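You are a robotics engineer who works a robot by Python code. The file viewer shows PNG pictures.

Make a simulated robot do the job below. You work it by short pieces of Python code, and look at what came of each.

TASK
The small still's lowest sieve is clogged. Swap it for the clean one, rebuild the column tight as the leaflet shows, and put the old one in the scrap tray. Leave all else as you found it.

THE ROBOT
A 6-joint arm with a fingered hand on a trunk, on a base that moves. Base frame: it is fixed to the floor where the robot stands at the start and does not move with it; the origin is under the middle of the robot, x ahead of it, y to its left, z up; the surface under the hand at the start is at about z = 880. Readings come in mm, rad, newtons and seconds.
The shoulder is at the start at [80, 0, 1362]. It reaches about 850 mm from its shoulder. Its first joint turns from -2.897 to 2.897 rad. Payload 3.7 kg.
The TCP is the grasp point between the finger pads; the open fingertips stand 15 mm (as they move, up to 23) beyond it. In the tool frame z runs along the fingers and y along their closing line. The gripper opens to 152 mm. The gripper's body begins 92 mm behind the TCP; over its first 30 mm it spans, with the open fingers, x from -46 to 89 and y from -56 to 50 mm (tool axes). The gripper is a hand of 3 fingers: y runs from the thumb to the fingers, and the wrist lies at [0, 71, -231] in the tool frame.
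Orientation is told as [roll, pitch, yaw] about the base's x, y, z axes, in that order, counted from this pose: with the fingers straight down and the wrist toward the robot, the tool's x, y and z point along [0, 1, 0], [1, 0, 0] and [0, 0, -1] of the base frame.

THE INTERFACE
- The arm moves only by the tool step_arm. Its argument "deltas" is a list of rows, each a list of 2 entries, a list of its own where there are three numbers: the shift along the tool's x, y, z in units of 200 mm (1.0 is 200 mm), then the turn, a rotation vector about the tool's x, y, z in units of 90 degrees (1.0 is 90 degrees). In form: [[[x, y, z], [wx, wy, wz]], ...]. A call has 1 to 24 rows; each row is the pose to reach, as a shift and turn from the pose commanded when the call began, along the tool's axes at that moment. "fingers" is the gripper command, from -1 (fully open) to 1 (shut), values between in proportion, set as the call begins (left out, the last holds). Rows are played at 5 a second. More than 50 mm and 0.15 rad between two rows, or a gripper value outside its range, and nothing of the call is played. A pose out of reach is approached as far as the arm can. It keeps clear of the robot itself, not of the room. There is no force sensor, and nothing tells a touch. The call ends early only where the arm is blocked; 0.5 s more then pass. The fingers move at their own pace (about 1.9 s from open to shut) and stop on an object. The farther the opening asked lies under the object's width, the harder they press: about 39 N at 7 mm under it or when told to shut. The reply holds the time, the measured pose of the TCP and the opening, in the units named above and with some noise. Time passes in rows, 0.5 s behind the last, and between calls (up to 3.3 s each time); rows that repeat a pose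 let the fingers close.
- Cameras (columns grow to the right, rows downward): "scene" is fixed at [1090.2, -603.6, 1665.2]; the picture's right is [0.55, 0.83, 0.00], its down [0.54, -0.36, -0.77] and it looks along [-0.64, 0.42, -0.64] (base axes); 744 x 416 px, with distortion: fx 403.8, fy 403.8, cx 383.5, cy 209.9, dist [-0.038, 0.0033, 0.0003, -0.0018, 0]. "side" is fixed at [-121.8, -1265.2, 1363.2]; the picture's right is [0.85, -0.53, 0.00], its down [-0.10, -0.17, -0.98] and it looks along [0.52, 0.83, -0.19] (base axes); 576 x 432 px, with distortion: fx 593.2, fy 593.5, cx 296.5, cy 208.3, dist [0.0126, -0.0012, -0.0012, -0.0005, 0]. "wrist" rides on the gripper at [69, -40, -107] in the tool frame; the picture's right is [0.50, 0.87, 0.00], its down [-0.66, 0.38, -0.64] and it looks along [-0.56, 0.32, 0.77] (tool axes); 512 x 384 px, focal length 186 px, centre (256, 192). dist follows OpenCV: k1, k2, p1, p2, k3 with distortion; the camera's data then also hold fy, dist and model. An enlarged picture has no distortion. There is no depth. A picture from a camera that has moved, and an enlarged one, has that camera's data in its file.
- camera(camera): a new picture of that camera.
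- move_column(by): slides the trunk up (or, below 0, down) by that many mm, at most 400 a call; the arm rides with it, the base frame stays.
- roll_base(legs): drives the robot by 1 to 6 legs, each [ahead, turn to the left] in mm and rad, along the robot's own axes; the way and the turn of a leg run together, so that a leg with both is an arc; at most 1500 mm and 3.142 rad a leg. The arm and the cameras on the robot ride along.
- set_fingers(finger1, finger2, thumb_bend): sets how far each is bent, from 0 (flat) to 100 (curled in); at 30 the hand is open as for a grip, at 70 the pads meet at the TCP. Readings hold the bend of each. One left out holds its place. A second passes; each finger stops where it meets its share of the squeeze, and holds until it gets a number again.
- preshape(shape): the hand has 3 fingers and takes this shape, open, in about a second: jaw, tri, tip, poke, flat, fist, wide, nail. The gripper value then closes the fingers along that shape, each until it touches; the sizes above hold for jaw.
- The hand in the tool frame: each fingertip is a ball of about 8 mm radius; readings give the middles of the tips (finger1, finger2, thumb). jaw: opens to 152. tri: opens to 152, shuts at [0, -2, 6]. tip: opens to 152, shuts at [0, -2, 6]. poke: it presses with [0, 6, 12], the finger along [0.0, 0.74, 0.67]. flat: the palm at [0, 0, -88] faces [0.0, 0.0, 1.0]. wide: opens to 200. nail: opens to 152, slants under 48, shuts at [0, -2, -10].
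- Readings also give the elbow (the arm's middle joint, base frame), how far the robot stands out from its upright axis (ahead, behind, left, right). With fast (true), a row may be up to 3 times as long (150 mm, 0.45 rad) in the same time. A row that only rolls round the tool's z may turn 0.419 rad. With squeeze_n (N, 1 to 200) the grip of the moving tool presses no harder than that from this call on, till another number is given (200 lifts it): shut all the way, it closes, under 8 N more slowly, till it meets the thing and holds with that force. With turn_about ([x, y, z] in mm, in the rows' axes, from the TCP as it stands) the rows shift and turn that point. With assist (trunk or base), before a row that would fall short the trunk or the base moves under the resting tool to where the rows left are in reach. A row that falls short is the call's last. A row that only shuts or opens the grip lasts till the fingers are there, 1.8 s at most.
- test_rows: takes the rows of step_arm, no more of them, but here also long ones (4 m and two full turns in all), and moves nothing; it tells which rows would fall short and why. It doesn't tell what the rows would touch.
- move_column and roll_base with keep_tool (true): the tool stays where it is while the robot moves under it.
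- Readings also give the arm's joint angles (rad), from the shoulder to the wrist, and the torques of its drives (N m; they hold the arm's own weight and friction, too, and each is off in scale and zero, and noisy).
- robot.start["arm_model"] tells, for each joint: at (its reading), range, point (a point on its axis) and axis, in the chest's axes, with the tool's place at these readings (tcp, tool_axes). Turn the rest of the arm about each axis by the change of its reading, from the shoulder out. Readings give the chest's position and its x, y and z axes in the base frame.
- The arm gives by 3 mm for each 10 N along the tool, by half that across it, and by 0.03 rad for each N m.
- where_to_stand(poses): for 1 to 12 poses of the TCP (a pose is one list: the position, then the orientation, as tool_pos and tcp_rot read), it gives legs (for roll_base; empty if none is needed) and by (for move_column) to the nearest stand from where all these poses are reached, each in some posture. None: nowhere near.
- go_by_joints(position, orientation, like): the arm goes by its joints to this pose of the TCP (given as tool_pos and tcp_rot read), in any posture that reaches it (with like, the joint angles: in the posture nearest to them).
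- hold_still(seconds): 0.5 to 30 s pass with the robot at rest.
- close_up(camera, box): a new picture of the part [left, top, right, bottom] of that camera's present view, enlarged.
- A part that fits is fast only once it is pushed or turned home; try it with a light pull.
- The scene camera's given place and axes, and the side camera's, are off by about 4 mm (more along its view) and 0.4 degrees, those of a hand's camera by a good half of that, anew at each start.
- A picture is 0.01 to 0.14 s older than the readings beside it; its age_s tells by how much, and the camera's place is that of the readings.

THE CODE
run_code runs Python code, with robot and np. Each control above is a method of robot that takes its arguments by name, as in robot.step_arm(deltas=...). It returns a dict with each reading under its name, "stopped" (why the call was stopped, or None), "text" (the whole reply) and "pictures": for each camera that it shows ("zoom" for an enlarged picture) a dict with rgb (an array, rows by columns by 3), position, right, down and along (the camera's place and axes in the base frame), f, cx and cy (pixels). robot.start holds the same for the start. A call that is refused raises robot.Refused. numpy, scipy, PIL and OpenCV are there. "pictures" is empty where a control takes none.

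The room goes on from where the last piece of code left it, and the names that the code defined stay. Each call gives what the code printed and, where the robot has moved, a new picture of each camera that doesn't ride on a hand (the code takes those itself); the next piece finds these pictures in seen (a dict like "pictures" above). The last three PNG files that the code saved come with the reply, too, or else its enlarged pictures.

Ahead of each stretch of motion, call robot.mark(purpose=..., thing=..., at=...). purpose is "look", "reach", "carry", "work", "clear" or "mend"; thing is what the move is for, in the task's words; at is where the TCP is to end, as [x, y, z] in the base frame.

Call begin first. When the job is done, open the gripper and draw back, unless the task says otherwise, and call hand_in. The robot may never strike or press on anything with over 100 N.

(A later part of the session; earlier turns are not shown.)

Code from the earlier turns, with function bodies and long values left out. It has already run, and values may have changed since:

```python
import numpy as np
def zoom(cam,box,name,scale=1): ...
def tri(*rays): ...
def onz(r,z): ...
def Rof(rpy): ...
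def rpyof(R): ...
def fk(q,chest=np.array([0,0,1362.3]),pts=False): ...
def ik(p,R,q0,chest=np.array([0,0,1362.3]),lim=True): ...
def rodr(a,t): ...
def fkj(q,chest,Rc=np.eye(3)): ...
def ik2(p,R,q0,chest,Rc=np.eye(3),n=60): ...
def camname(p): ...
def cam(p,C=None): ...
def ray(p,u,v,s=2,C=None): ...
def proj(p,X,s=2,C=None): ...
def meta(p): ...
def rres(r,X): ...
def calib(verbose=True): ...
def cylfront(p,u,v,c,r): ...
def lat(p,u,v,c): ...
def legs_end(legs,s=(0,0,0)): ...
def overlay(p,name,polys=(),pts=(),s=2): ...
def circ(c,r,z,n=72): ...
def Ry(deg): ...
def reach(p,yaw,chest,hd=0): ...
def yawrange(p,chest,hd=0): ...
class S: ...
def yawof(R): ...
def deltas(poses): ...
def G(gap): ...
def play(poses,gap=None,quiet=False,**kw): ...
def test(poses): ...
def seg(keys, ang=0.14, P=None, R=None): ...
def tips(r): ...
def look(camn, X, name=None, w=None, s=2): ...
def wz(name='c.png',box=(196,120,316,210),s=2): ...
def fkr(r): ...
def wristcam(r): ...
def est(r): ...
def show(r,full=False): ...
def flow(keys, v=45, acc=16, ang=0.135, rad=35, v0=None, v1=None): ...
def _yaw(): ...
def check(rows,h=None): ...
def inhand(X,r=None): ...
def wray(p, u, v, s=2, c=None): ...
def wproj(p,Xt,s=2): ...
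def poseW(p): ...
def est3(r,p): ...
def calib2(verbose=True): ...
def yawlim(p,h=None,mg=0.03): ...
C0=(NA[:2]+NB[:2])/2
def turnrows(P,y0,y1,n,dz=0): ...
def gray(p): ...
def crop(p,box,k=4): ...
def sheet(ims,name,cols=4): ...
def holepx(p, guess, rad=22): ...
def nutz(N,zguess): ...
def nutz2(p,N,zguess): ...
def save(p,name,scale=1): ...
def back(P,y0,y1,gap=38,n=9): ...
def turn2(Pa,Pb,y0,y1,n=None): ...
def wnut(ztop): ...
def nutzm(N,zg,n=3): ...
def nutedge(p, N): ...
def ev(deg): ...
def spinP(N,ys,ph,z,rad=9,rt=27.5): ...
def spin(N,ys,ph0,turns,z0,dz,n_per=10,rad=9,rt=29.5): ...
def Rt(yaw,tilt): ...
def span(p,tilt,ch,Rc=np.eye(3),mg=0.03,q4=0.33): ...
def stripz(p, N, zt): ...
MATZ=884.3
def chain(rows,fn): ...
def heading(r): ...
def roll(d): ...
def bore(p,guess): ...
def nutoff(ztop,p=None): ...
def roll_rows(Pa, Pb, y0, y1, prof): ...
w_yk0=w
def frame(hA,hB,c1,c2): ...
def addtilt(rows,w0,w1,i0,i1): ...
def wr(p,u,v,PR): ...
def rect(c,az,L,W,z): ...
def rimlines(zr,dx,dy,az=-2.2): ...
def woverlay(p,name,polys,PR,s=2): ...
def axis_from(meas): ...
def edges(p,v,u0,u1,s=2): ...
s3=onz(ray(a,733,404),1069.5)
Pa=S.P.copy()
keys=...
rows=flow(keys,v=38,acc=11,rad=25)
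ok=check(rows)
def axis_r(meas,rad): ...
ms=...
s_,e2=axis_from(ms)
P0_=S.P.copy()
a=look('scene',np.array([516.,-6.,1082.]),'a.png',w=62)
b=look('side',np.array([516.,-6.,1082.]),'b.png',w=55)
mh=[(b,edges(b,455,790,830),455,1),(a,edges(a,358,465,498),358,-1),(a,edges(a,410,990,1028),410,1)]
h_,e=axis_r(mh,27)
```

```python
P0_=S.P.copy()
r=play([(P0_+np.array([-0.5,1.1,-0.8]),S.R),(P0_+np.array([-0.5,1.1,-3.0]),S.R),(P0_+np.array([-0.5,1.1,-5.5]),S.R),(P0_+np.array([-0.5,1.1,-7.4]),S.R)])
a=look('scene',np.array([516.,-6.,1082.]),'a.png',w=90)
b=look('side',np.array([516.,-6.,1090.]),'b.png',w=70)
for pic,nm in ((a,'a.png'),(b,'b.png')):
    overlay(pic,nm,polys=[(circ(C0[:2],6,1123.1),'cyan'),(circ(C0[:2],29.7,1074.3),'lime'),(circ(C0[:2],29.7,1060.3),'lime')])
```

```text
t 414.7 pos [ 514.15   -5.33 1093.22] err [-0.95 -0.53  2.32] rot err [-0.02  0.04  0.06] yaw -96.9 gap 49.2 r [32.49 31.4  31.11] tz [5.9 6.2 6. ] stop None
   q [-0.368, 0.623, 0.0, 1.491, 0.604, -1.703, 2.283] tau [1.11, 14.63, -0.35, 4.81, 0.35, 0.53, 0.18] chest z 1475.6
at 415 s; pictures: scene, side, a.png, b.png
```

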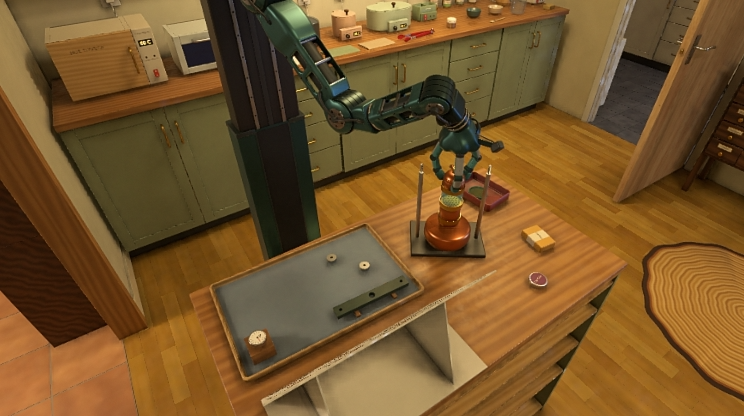

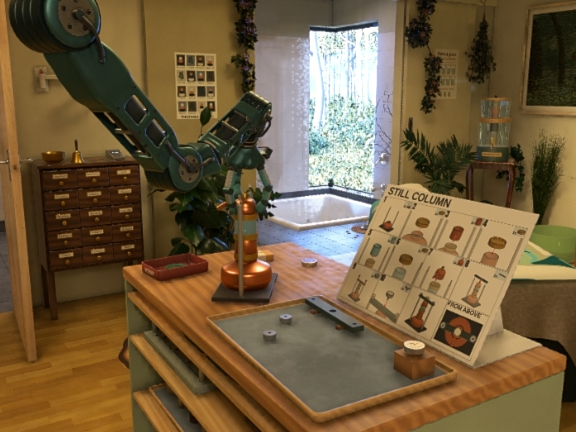

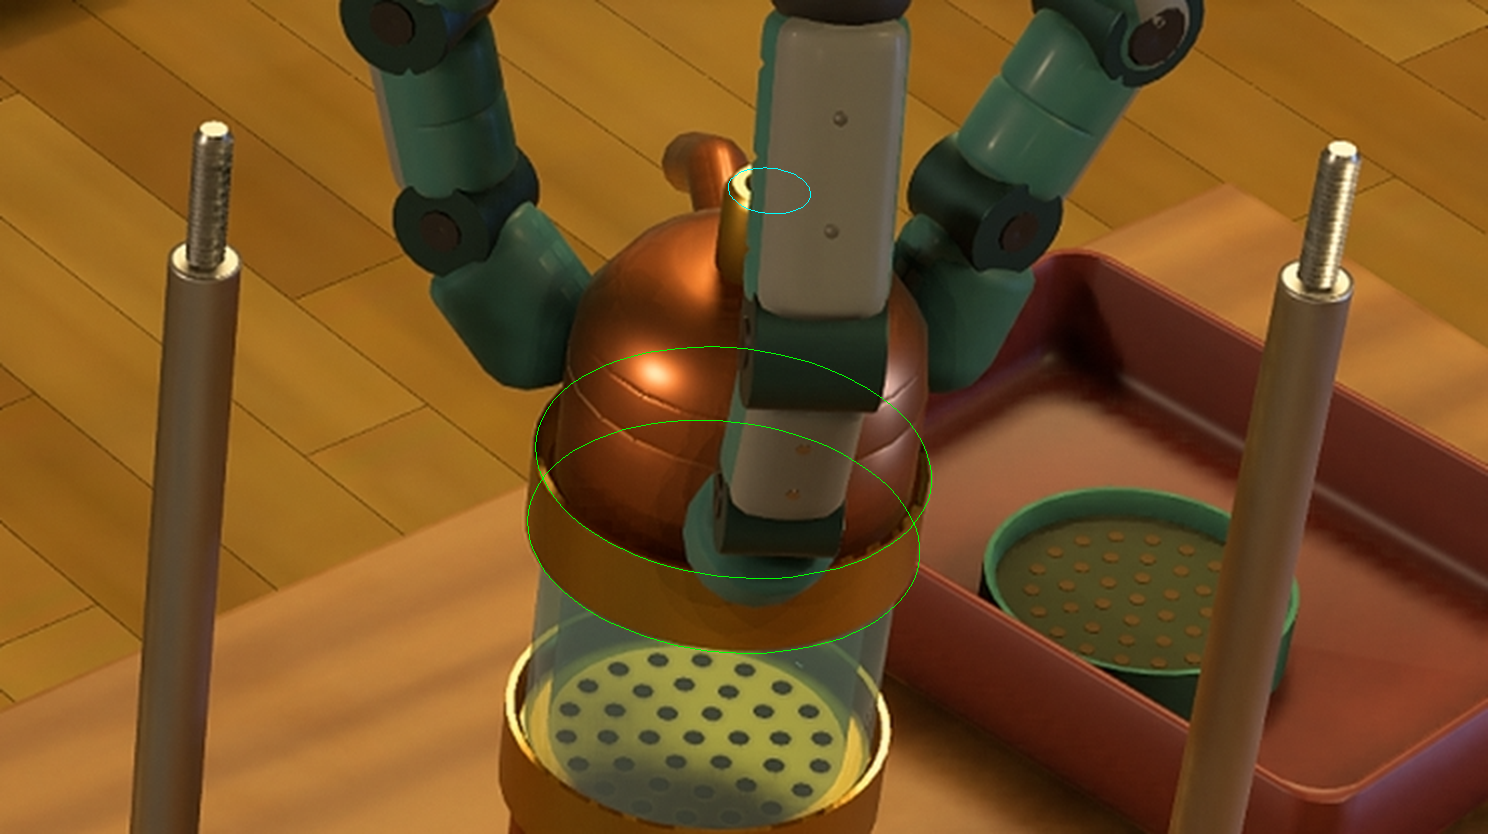

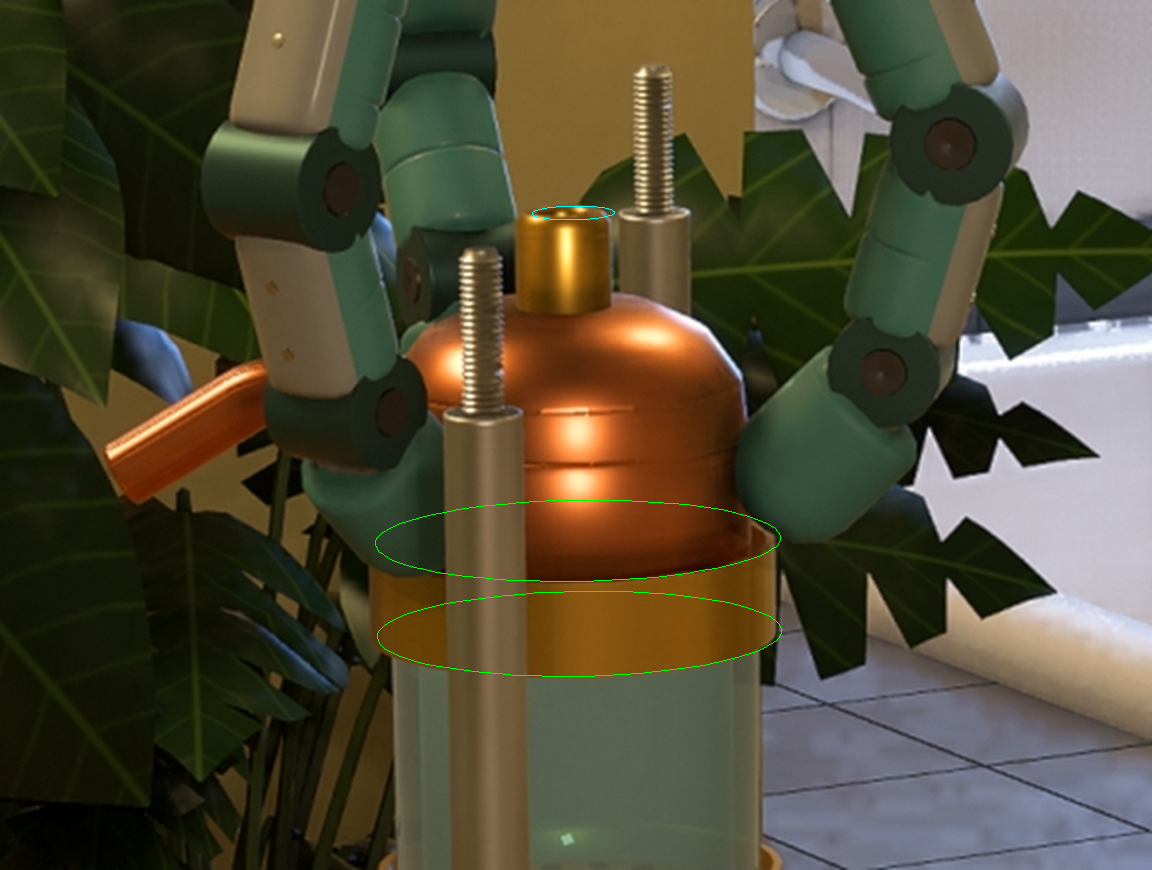

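```python
def boss_xy(a,b,va,vb):
    pass
P0_=S.P.copy()
r=play([(P0_+np.array([1.2,-0.6,0.7]),S.R)])
a=look('scene',np.array([516.,-6.,1082.]),'a.png',w=62)
b=look('side',np.array([516.,-6.,1090.]),'b.png',w=70)
mh=[(b,edges(b,280,510,530),280,-1),(b,edges(b,280,604,620),280,1)]
print([round(m[1],1) for m in mh])
print('boss',axis_r(mh+[(a,edges(a,190,690,720),190,-1)],7))
overlay(b,'b.png',polys=[(circ(C0[:2],6,1123.1),'cyan'),(circ(C0[:2],29.7,1074.3),'lime'),(circ(C0[:2],29.7,1060.3),'lime')])
overlay(a,'a.png',polys=[(circ(C0[:2],6,1123.1),'cyan'),(circ(C0[:2],29.7,1074.3),'lime'),(circ(C0[:2],29.7,1060.3),'lime')])
```

```text
t 415.5 pos [ 515.64   -5.93 1093.65] err [-0.66 -0.53  2.05] rot err [0.01 0.06 0.14] yaw -96.9 gap 49.2 r [32.49 31.4  31.11] tz [5.9 6.2 6. ] stop None
   q [-0.365, 0.625, 0.0, 1.489, 0.607, -1.705, 2.279] tau [-0.19, 14.69, -0.62, 5.84, 0.34, 0.57, 0.15] chest z 1475.6
[np.float64(526.3), np.float64(620.2)]
boss (array([516.09,  -5.53]), array([-0.15,  0.15,  0.  ]))
at 416 s; pictures: scene, side, b.png, a.png
```

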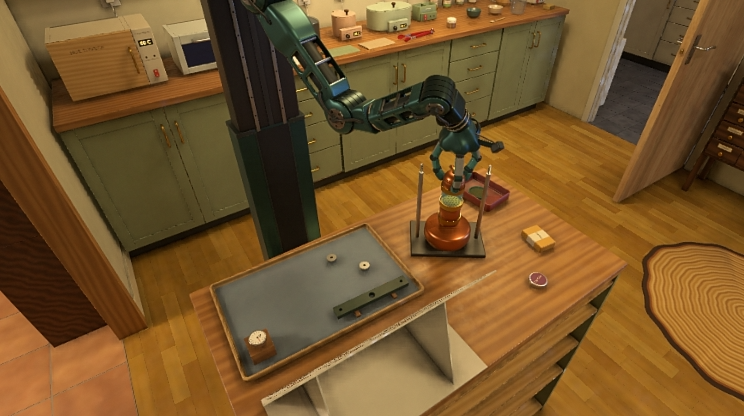

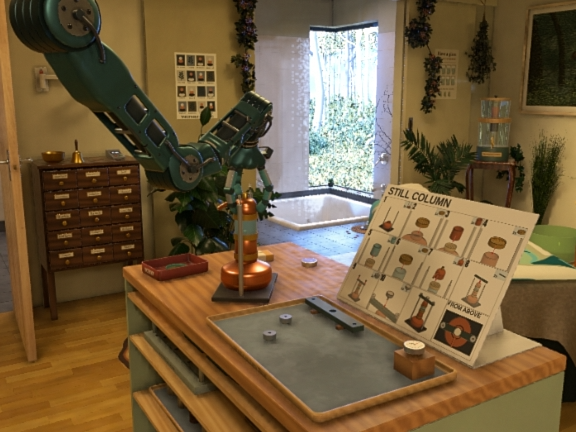

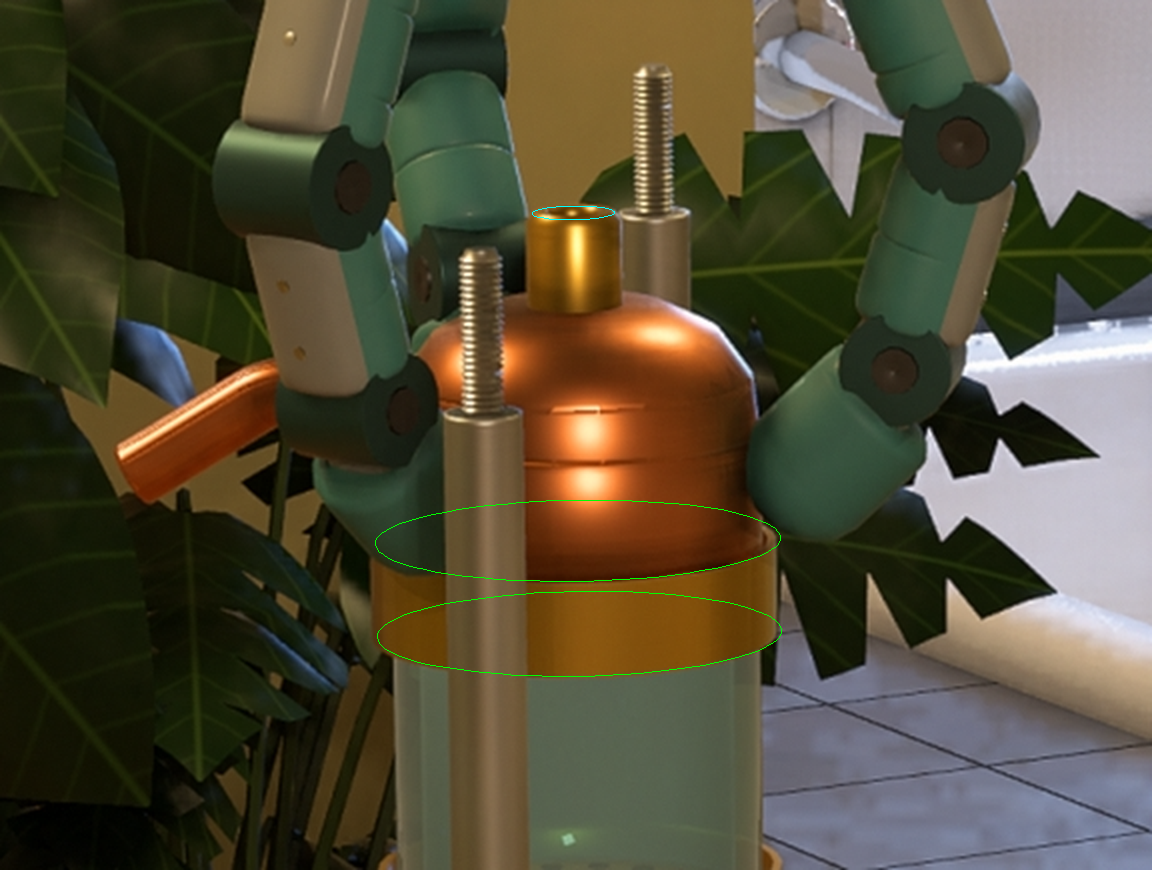

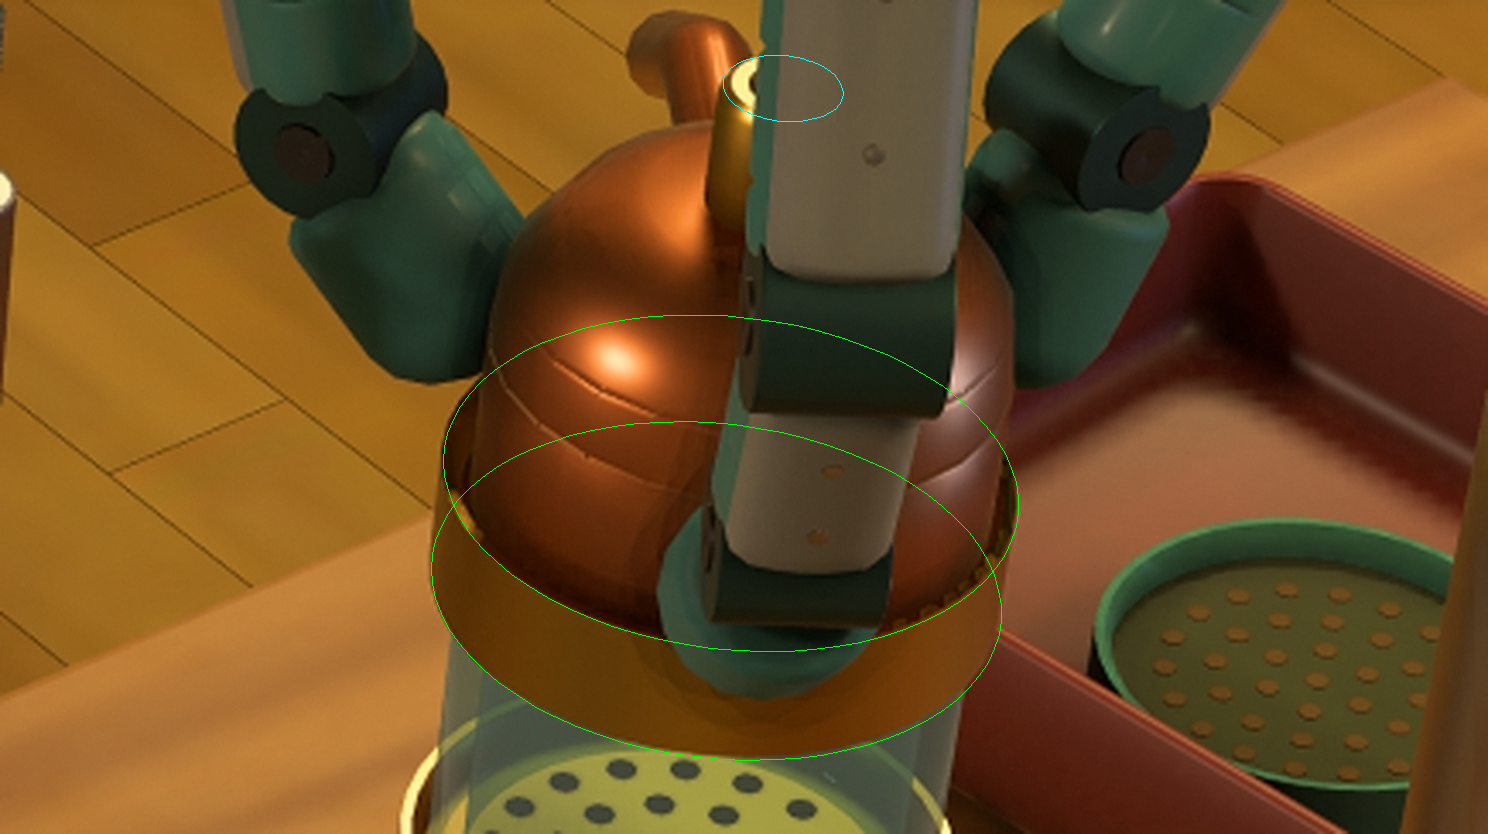

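```python
a=look('scene',np.array([576.,-289.,900.]),'a.png',w=135)
b=look('side',np.array([576.,-289.,900.]),'b.png',w=90)
save(w_yk0,'c.png')
```

```text
at 416 s; pictures: a.png, b.png, c.png
```

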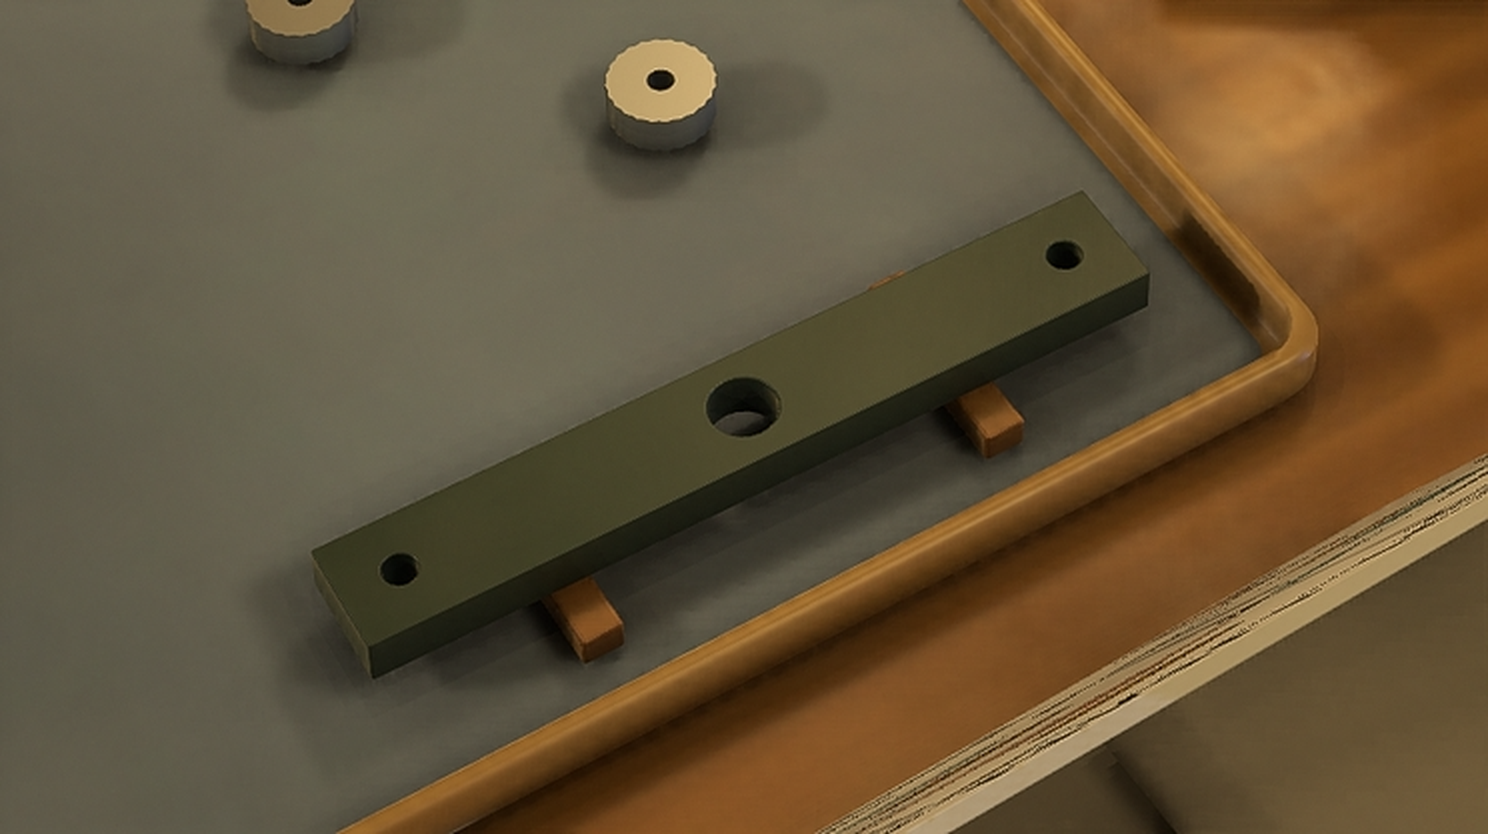

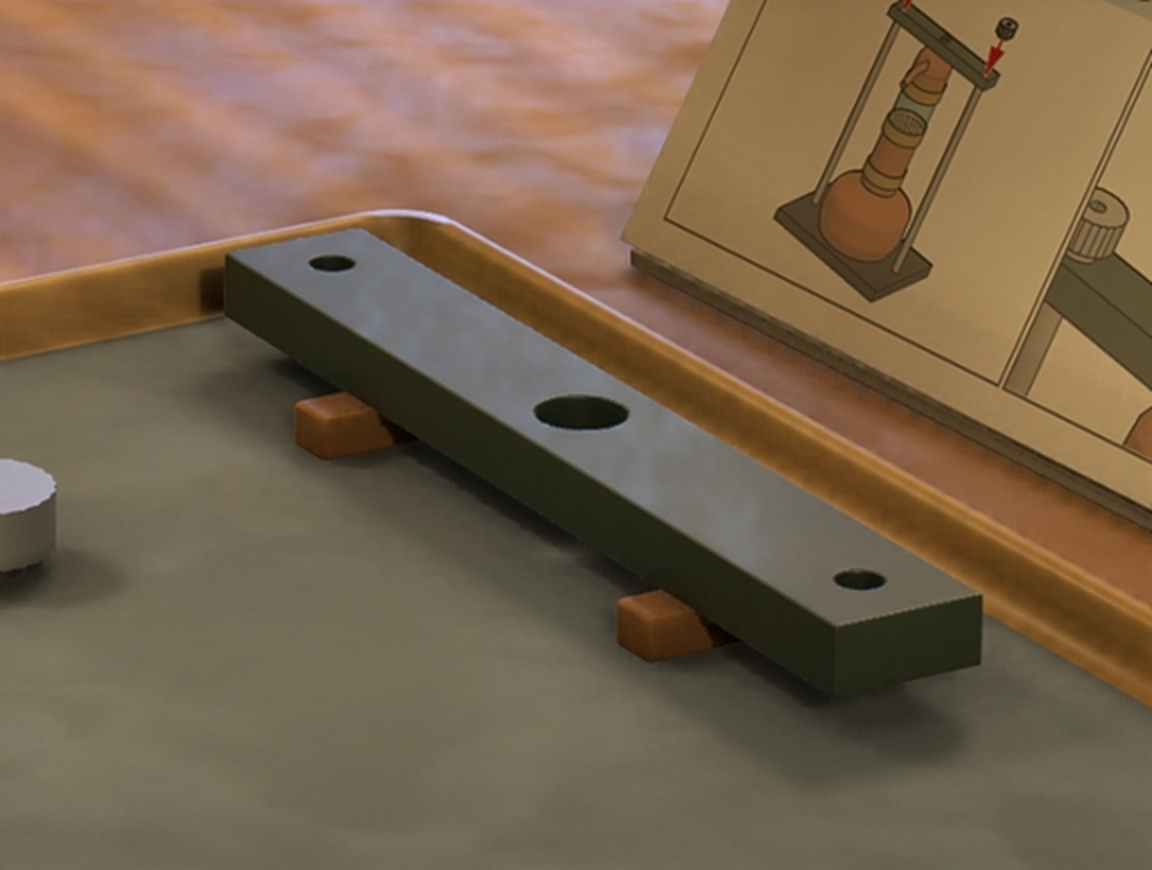

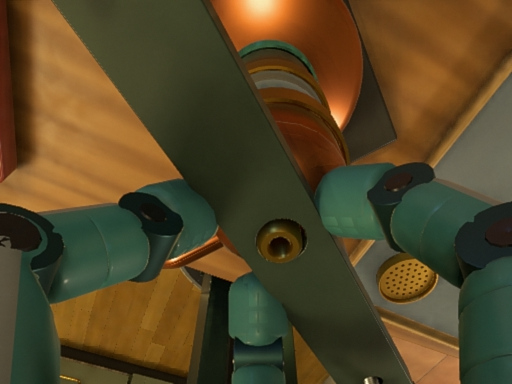

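```python
Y1=tri(ray(a,399,569),ray(b,860,579)); Y0=tri(ray(a,744,406),ray(b,581.5,412)); Y2=tri(ray(a,1064,254.5),ray(b,332,262.5))
print(Y1,Y0,Y2)
dv=Y2[0]-Y1[0]; yaz=np.degrees(np.arctan2(dv[1],dv[0])); print('az',yaz,np.linalg.norm(dv))
Yc=(Y1[0]+Y2[0]+Y0[0])/3; print(Yc)
for h in [1475,1440,1400,1380,1360,1340]:
    print(h,[ (p[2],yawlim(np.array(p,float),h=h)) for p in [(570,-289,906),(570,-289,960),(570,-289,1020),(560,-200,1100),(540,-100,1160),(511,-2,1160),(511,-2,1123)]])
```

```text
(array([ 572.5 , -371.55,  904.04]), [0.03, 0.03]) (array([ 576.86, -289.42,  904.08]), [0.09, 0.09]) (array([ 581.  , -207.74,  904.2 ]), [0.02, 0.02])
az 87.03054111824191 164.02984486272382
[ 576.79 -289.57  904.1 ]
1475 [(906, (-177, -101)), (960, (-177, -75)), (1020, (-175, -71)), (1100, (-163, -91)), (1160, (-149, -95)), (1160, (-137, -79)), (1123, (-139, -69))]
1440 [(906, (-177, -83)), (960, (-175, -57)), (1020, (-175, -85)), (1100, (-161, -101)), (1160, (-147, -107)), (1160, (-137, -89)), (1123, (-137, -79))]
1400 [(906, (-175, -63)), (960, (-175, -79)), (1020, (-173, -97)), (1100, (-161, -111)), (1160, (-145, -127)), (1160, (-135, -105)), (1123, (-137, -91))]
1380 [(906, (-175, -53)), (960, (-175, -85)), (1020, (-173, -103)), (1100, (-159, -119)), (1160, None), (1160, (-133, -117)), (1123, (-135, -97))]
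1360 [(906, (-175, -71)), (960, (-173, -91)), (1020, (-173, -107)), (1100, (-159, -127)), (1160, None), (1160, None), (1123, (-135, -107))]
1340 [(906, (-175, -81)), (960, (-173, -97)), (1020, (-171, -113)), (1100, (-157, -139)), (1160, None), (1160, None), (1123, (-133, -119))]
at 416 s; pictures: none, as the robot has not moved
```

```python
for z in [965,975,985,995,1000,1005,1010,1015]:
    print(z, yawlim(np.array([568,-289,z],float),h=1475))
# tray rim: corner top in both views
print('rim corner',tri(ray(a,1300,335),ray(b,400,214)))
for z in (895,897,899):
    print(z,'inner top edge',[np.round(onz(ray(a,u,v),z),1) for u,v in [(700,645),(900,537),(1100,432)]])
print('foot of rim (side view)',[np.round(onz(ray(b,u,v),MATZ),1) for u,v in [(1050,645),(1140,700)]])
print('top of rim (side view)',[np.round(onz(ray(b,u,v),897),1) for u,v in [(800,408),(1100,580)]])
print('bars',tri(ray(a,565,600),ray(b,700,615)) )
for nm,(u,v) in {'bar1 out top':(603,628),'bar2 out top':(1004,425)}.items(): print(nm,onz(ray(a,u,v),892))
for nm,(u,v) in {'bar1 in top':(633,605),'bar2 in top':(309,407)}.items(): print(nm,onz(ray(b,u,v),892))
```

```text
965 (-175, -69)
975 (-175, -65)
985 (-175, -59)
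995 (-175, -55)
1000 (-175, -51)
1005 (-175, -59)
1010 (-175, -65)
1015 (-175, -69)
rim corner (array([ 620.86, -171.44,  893.96]), [1.09, 1.09])
895 inner top edge [array([ 617.6, -326.4,  895. ]), array([ 618.2, -276.8,  895. ]), array([ 619.4, -225.4,  895. ])]
897 inner top edge [array([ 618.9, -327.1,  897. ]), array([ 619.4, -277.6,  897. ]), array([ 620.6, -226.4,  897. ])]
899 inner top edge [array([ 620.1, -327.8,  899. ]), array([ 620.6, -278.5,  899. ]), array([ 621.9, -227.4,  899. ])]
foot of rim (side view) [array([ 611.5, -371. ,  884.3]), array([ 609.8, -395.8,  884.3])]
top of rim (side view) [array([ 620.2, -292.4,  897. ]), array([ 615.5, -378.2,  897. ])]
bars (array([ 576.46, -333.02,  879.16]), [6.57, 6.57])
bar1 out top [ 600.95 -339.85  892.  ]
bar2 out top [ 604.4  -240.19  892.  ]
bar1 in top [ 553.12 -337.7   892.  ]
bar2 in top [ 556.72 -237.61  892.  ]
at 416 s; pictures: none, as the robot has not moved
```

```python
HD1={'P':S.P.copy()}
YB=yaz-150
nrm=np.r_[ev(YB+60)[:2],0]
Ppre=Yc-9.6*nrm; Ppre[2]=1003
print(YB,nrm,Ppre)
Pa=S.P.copy()
keys=[(np.array([Pa[0],Pa[1],1150.]),-97.),(np.array([524,-30,1168.]),-98.),(np.array([548,-120,1160.]),-102.),(np.array([565,-220,1075.]),-92.),(np.array([Ppre[0],Ppre[1],1018.]),-74.),(Ppre,YB)]
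rows=flow(keys,v=44,acc=14,rad=25)
print(len(rows)); ok=check(rows)
for p,R_ in rows: print(np.round(p,1), round(float(np.degrees(np.arctan2(R_[1,1],R_[0,1]))),1))
```

```text
-62.96945888175809 [ 1.   -0.05  0.  ] [ 567.2  -289.07 1003.  ]
14
rows 14 bad [] margin 0.043 q end [ 0.2   0.85  0.    0.7   0.58 -1.96  1.02]
[ 516.3   -5.4 1099.9] -97.0
[ 516.3   -5.4 1122. ] -97.0
[ 519.1  -14.2 1155.8] -97.4
[ 530.3  -53.5 1165.9] -99.0
[ 541.4  -95.3 1162.2] -100.9
[ 550.4 -134.5 1147.4] -100.5
[ 556.1 -167.4 1119.7] -97.3
[ 561.6 -200.3 1091.8] -94.0
[ 565.4 -233.3 1064. ] -88.4
[ 566.4 -262.9 1039.6] -80.8
[ 567.1 -284.9 1018.8] -73.2
[ 567.2 -289.1 1008.9] -67.3
[ 567.2 -289.1 1004.3] -63.9
[ 567.2 -289.1 1003. ] -63.0
at 416 s; pictures: none, as the robot has not moved
```

```python
robot.mark(purpose="clear",thing="head of the still",at=[float(Pa[0]),float(Pa[1]),1155.])
r=play([(S.P,S.R)],gap=68)
r=play(flow([(np.array([Pa[0],Pa[1],1156.]),-97.)],v=40,acc=16))
keys=[(np.array([526,-40,1168.]),-98.),(np.array([548,-120,1160.]),-102.),(np.array([565,-220,1075.]),-92.),(np.array([Ppre[0],Ppre[1],1018.]),-74.),(Ppre,YB)]
rows=flow(keys,v=44,acc=14,rad=25)
print(len(rows)); ok=check(rows)
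if ok:
    robot.mark(purpose="reach",thing="yoke",at=[570.,-289.2,906.5])
    r=play(rows,gap=53,squeeze_n=24)
    print(est(r))
    r=robot.move_column(by=-78); S.P=S.P+np.array([0,0,-78.]); show(r)
    w=wz('c.png',box=(136,70,376,250))
    print(est3(r,w))
    a=look('scene',np.array([576.,-289.,910.]),'a.png',w=100)
    b=look('side',np.array([576.,-289.,910.]),'b.png',w=80)
```

```text
t 416.7 pos [ 515.88   -6.04 1094.02] err [-0.42 -0.64  2.42] rot err [-0.02  0.02  0.12] yaw -96.9 gap 67.5 r [41.33 41.78 41.5 ] tz [6.1 5.7 6.4] stop None
   q [-0.365, 0.627, 0.0, 1.487, 0.606, -1.705, 2.279] tau [0.78, 14.09, -0.37, 5.13, 0.34, 0.45, 0.18] chest z 1475.6
t 418.1 pos [ 515.68   -4.78 1158.64] err [-0.62  0.62  2.64] rot err [-0.    0.04  0.12] yaw -96.9 gap 67.4 r [42.45 41.78 41.5 ] tz [5.6 5.7 6.4] stop None
   q [-0.367, 0.721, 0.0, 1.574, 0.628, -1.852, 2.388] tau [0.71, 15.47, -0.14, 3.98, 0.33, 0.39, 0.16] chest z 1475.6
13
rows 13 bad [] margin 0.044 q end [ 0.2   0.85  0.    0.7   0.58 -1.95  1.02]
t 420.9 pos [ 567.4  -288.02 1005.6 ] err [0.2  1.05 2.6 ] rot err [0.14 0.29 0.03] yaw -62.9 gap 52.9 r [34.04 34.71 34.3 ] tz [6.6 6.1 6.4] stop None
   q [0.202, 0.852, 0.0, 0.695, 0.581, -1.962, 1.021] tau [1.94, 16.97, -0.24, 4.89, 0.3, -0.14, 0.17] chest z 1475.6
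(array([ 567.4 , -288.02, 1005.6 ]), array([[ 0.89,  0.45, -0.01],
       [ 0.45, -0.89,  0.  ],
       [-0.  , -0.  , -1.  ]]))
t 422.4 pos [ 567.12 -288.28  926.65] err [-0.08  0.78  1.65] rot err [ 0.11  0.27 -0.27] yaw -63.2 gap 52.9 r [34.04 34.71 34.3 ] tz [6.6 6.1 6.4] stop None
   q [0.204, 0.855, 0.0, 0.677, 0.578, -1.948, 1.014] tau [1.07, 16.28, -0.13, 4.95, 0.26, -0.17, 0.16] chest z 1399.9
(array([ 567.07, -288.64,  927.02]), array([[ 0.89,  0.45, -0.01],
       [ 0.45, -0.89,  0.  ],
       [-0.  , -0.  , -1.  ]]))
at 422 s; pictures: scene, side, c.png, a.png, b.png
```

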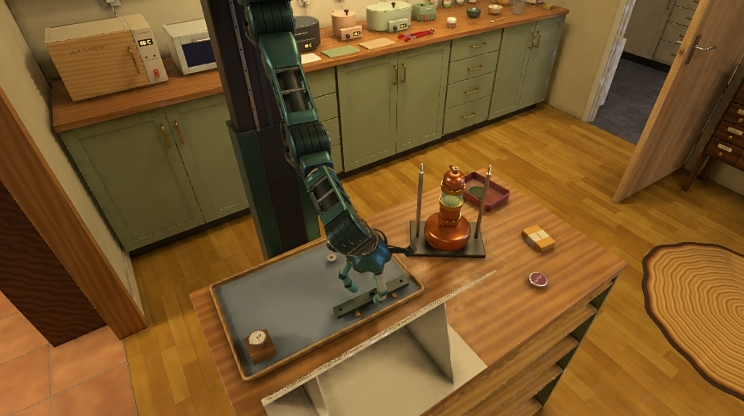

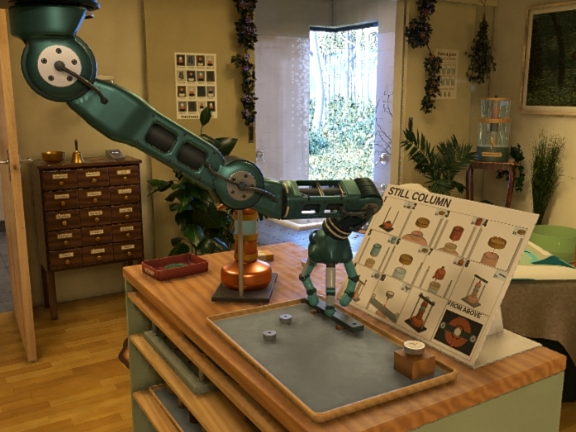

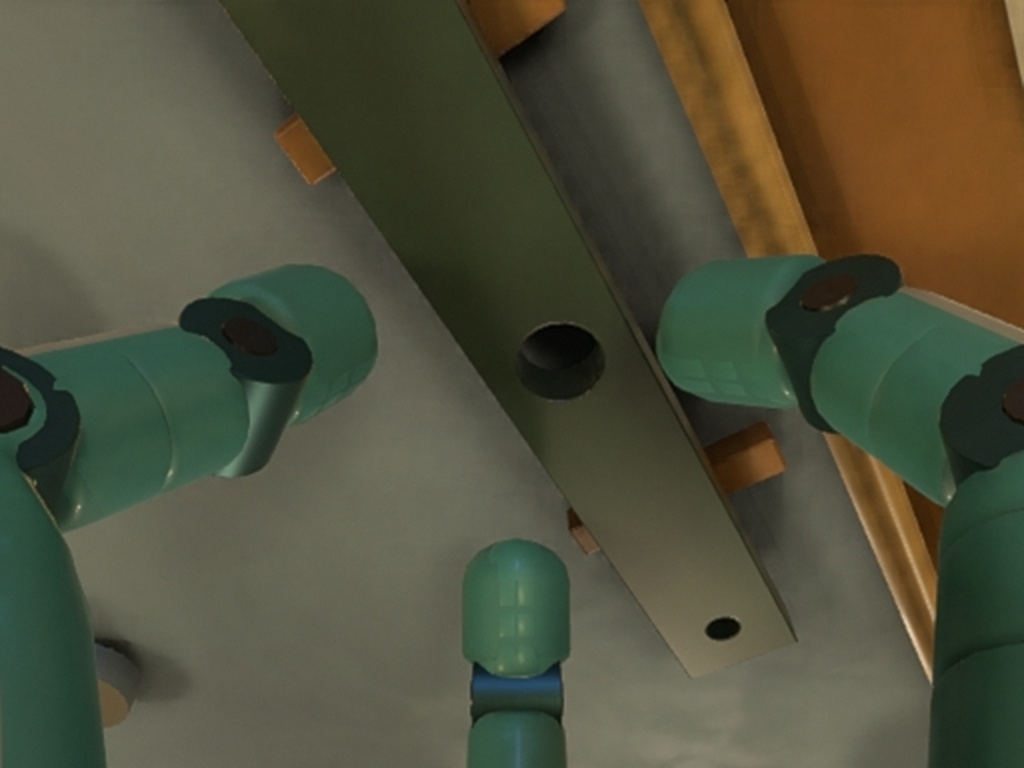

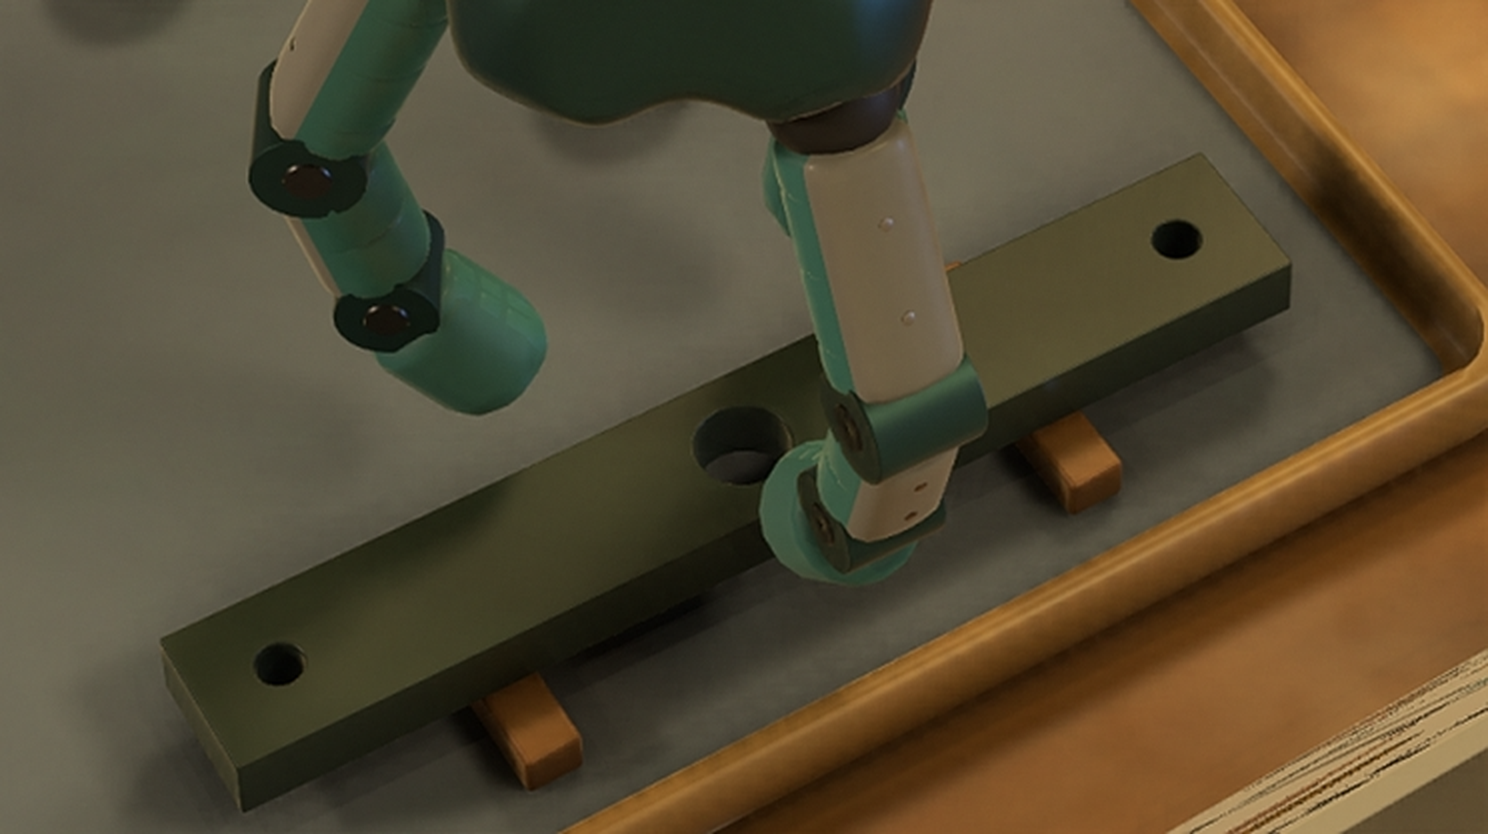

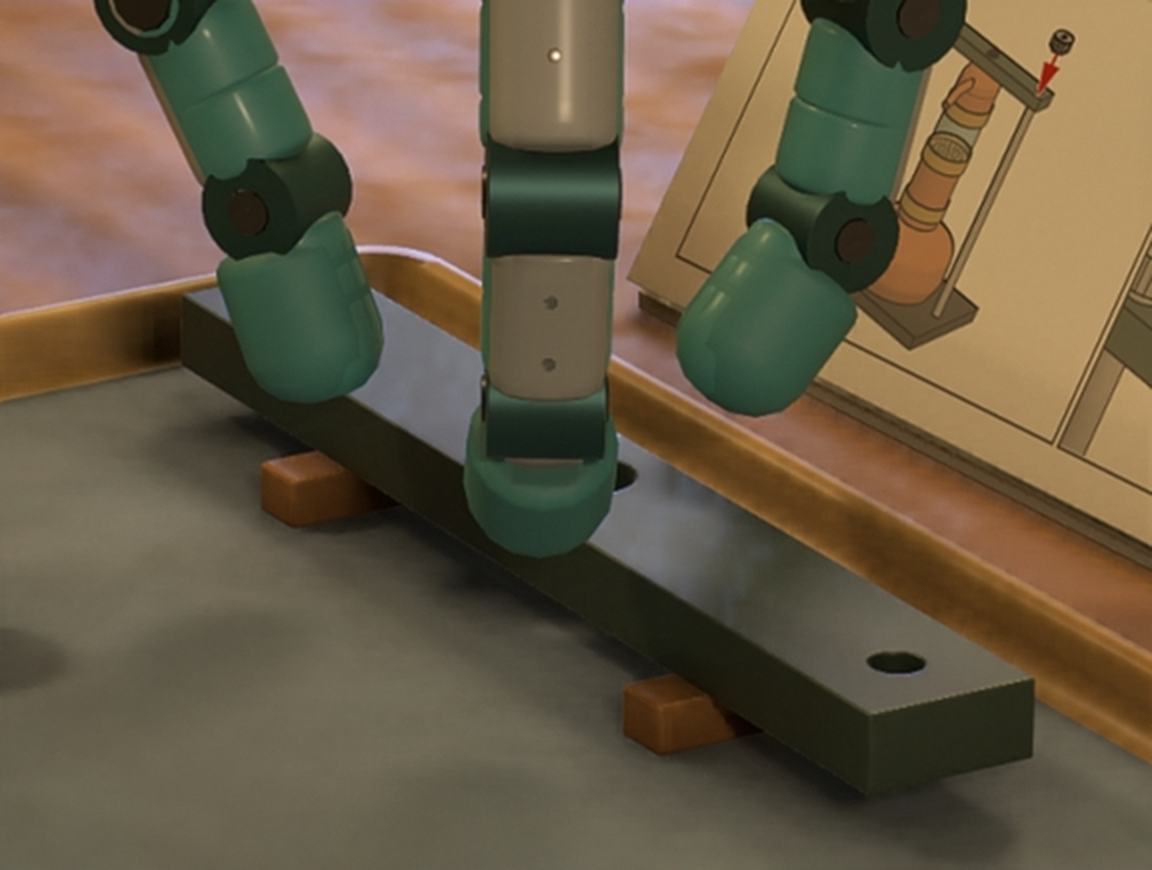

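```python
P,R=est3(r,w); S.last=r
o0=onz(wray(w,560.5,361),P[2]-904.1); o1=onz(wray(w,723,628),P[2]-904.1)
print(o0,o1,P+R@o0,P+R@o1)
c_=P+R@o0; print('offset across',(c_-P)@nrm,'along',(c_-P)@np.array([-nrm[1],nrm[0],0]))
print('rim inner top',P+R@onz(wray(w,700,130),P[2]-896),'outer',P+R@onz(wray(w,772,130),P[2]-894))
Pg=S.P+np.array([1.3,-0.8,-20.6])
rows=flow([(Pg,YB)],v=12,acc=6)
print(check(rows,h=1399.9)); print([np.round(p,1) for p,_ in rows])
```

```text
[ 8.77  4.93 22.92] [-32.77  76.85  22.92] [ 577.   -289.05  904.05] [ 572.31 -371.97  903.93]
offset across 9.9448523936427 along 0.10944665044963978
rim inner top [ 614.76 -270.06  895.79] outer [ 624.52 -277.12  893.73]
rows 4 bad [] margin 0.076 q end [ 0.21  0.9   0.    0.49  0.55 -1.83  0.93]
True
[array([ 567.4, -289.2,  921.9]), array([ 567.9, -289.5,  913.7]), array([ 568.4, -289.8,  906.5]), array([ 568.5, -289.9,  904.4])]
at 422 s; pictures: none, as the robot has not moved
```

```python
print(r['bend'],r['fingertips'])
P0_=S.P.copy()
Pg=P0_+np.array([2.3,-0.3,-20.7])
rows=[(P0_+np.array([0.2,-0.1,-5]),S.R),(P0_+np.array([0.7,-0.2,-12]),S.R),(P0_+np.array([1.8,-0.3,-18]),S.R),(Pg,S.R)]
r=play(rows)
w=wz('c.png',box=(136,70,376,250))
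P,R=est3(r,w); print(P)
a=look('scene',np.array([576.,-289.,905.]),'a.png',w=100)
b=look('side',np.array([576.,-289.,905.]),'b.png',w=80)
```

```text
[56.0, 56.0, 56.0] [[29.6, 16.8, 6.6], [-30.2, 17.1, 6.1], [-0.1, -34.3, 6.4]]
t 423.5 pos [ 569.38 -289.55  906.24] err [-0.12 -0.18  1.94] rot err [ 0.11  0.27 -0.26] yaw -63.2 gap 52.9 r [34.04 34.71 34.3 ] tz [6.6 6.1 6.4] stop None
   q [0.204, 0.909, 0.0, 0.496, 0.555, -1.841, 0.942] tau [1.01, 16.52, -1.08, 5.43, 0.22, -0.44, 0.18] chest z 1396.9
[ 569.47 -289.97  906.43]
at 424 s; pictures: scene, side, c.png, a.png, b.png
```

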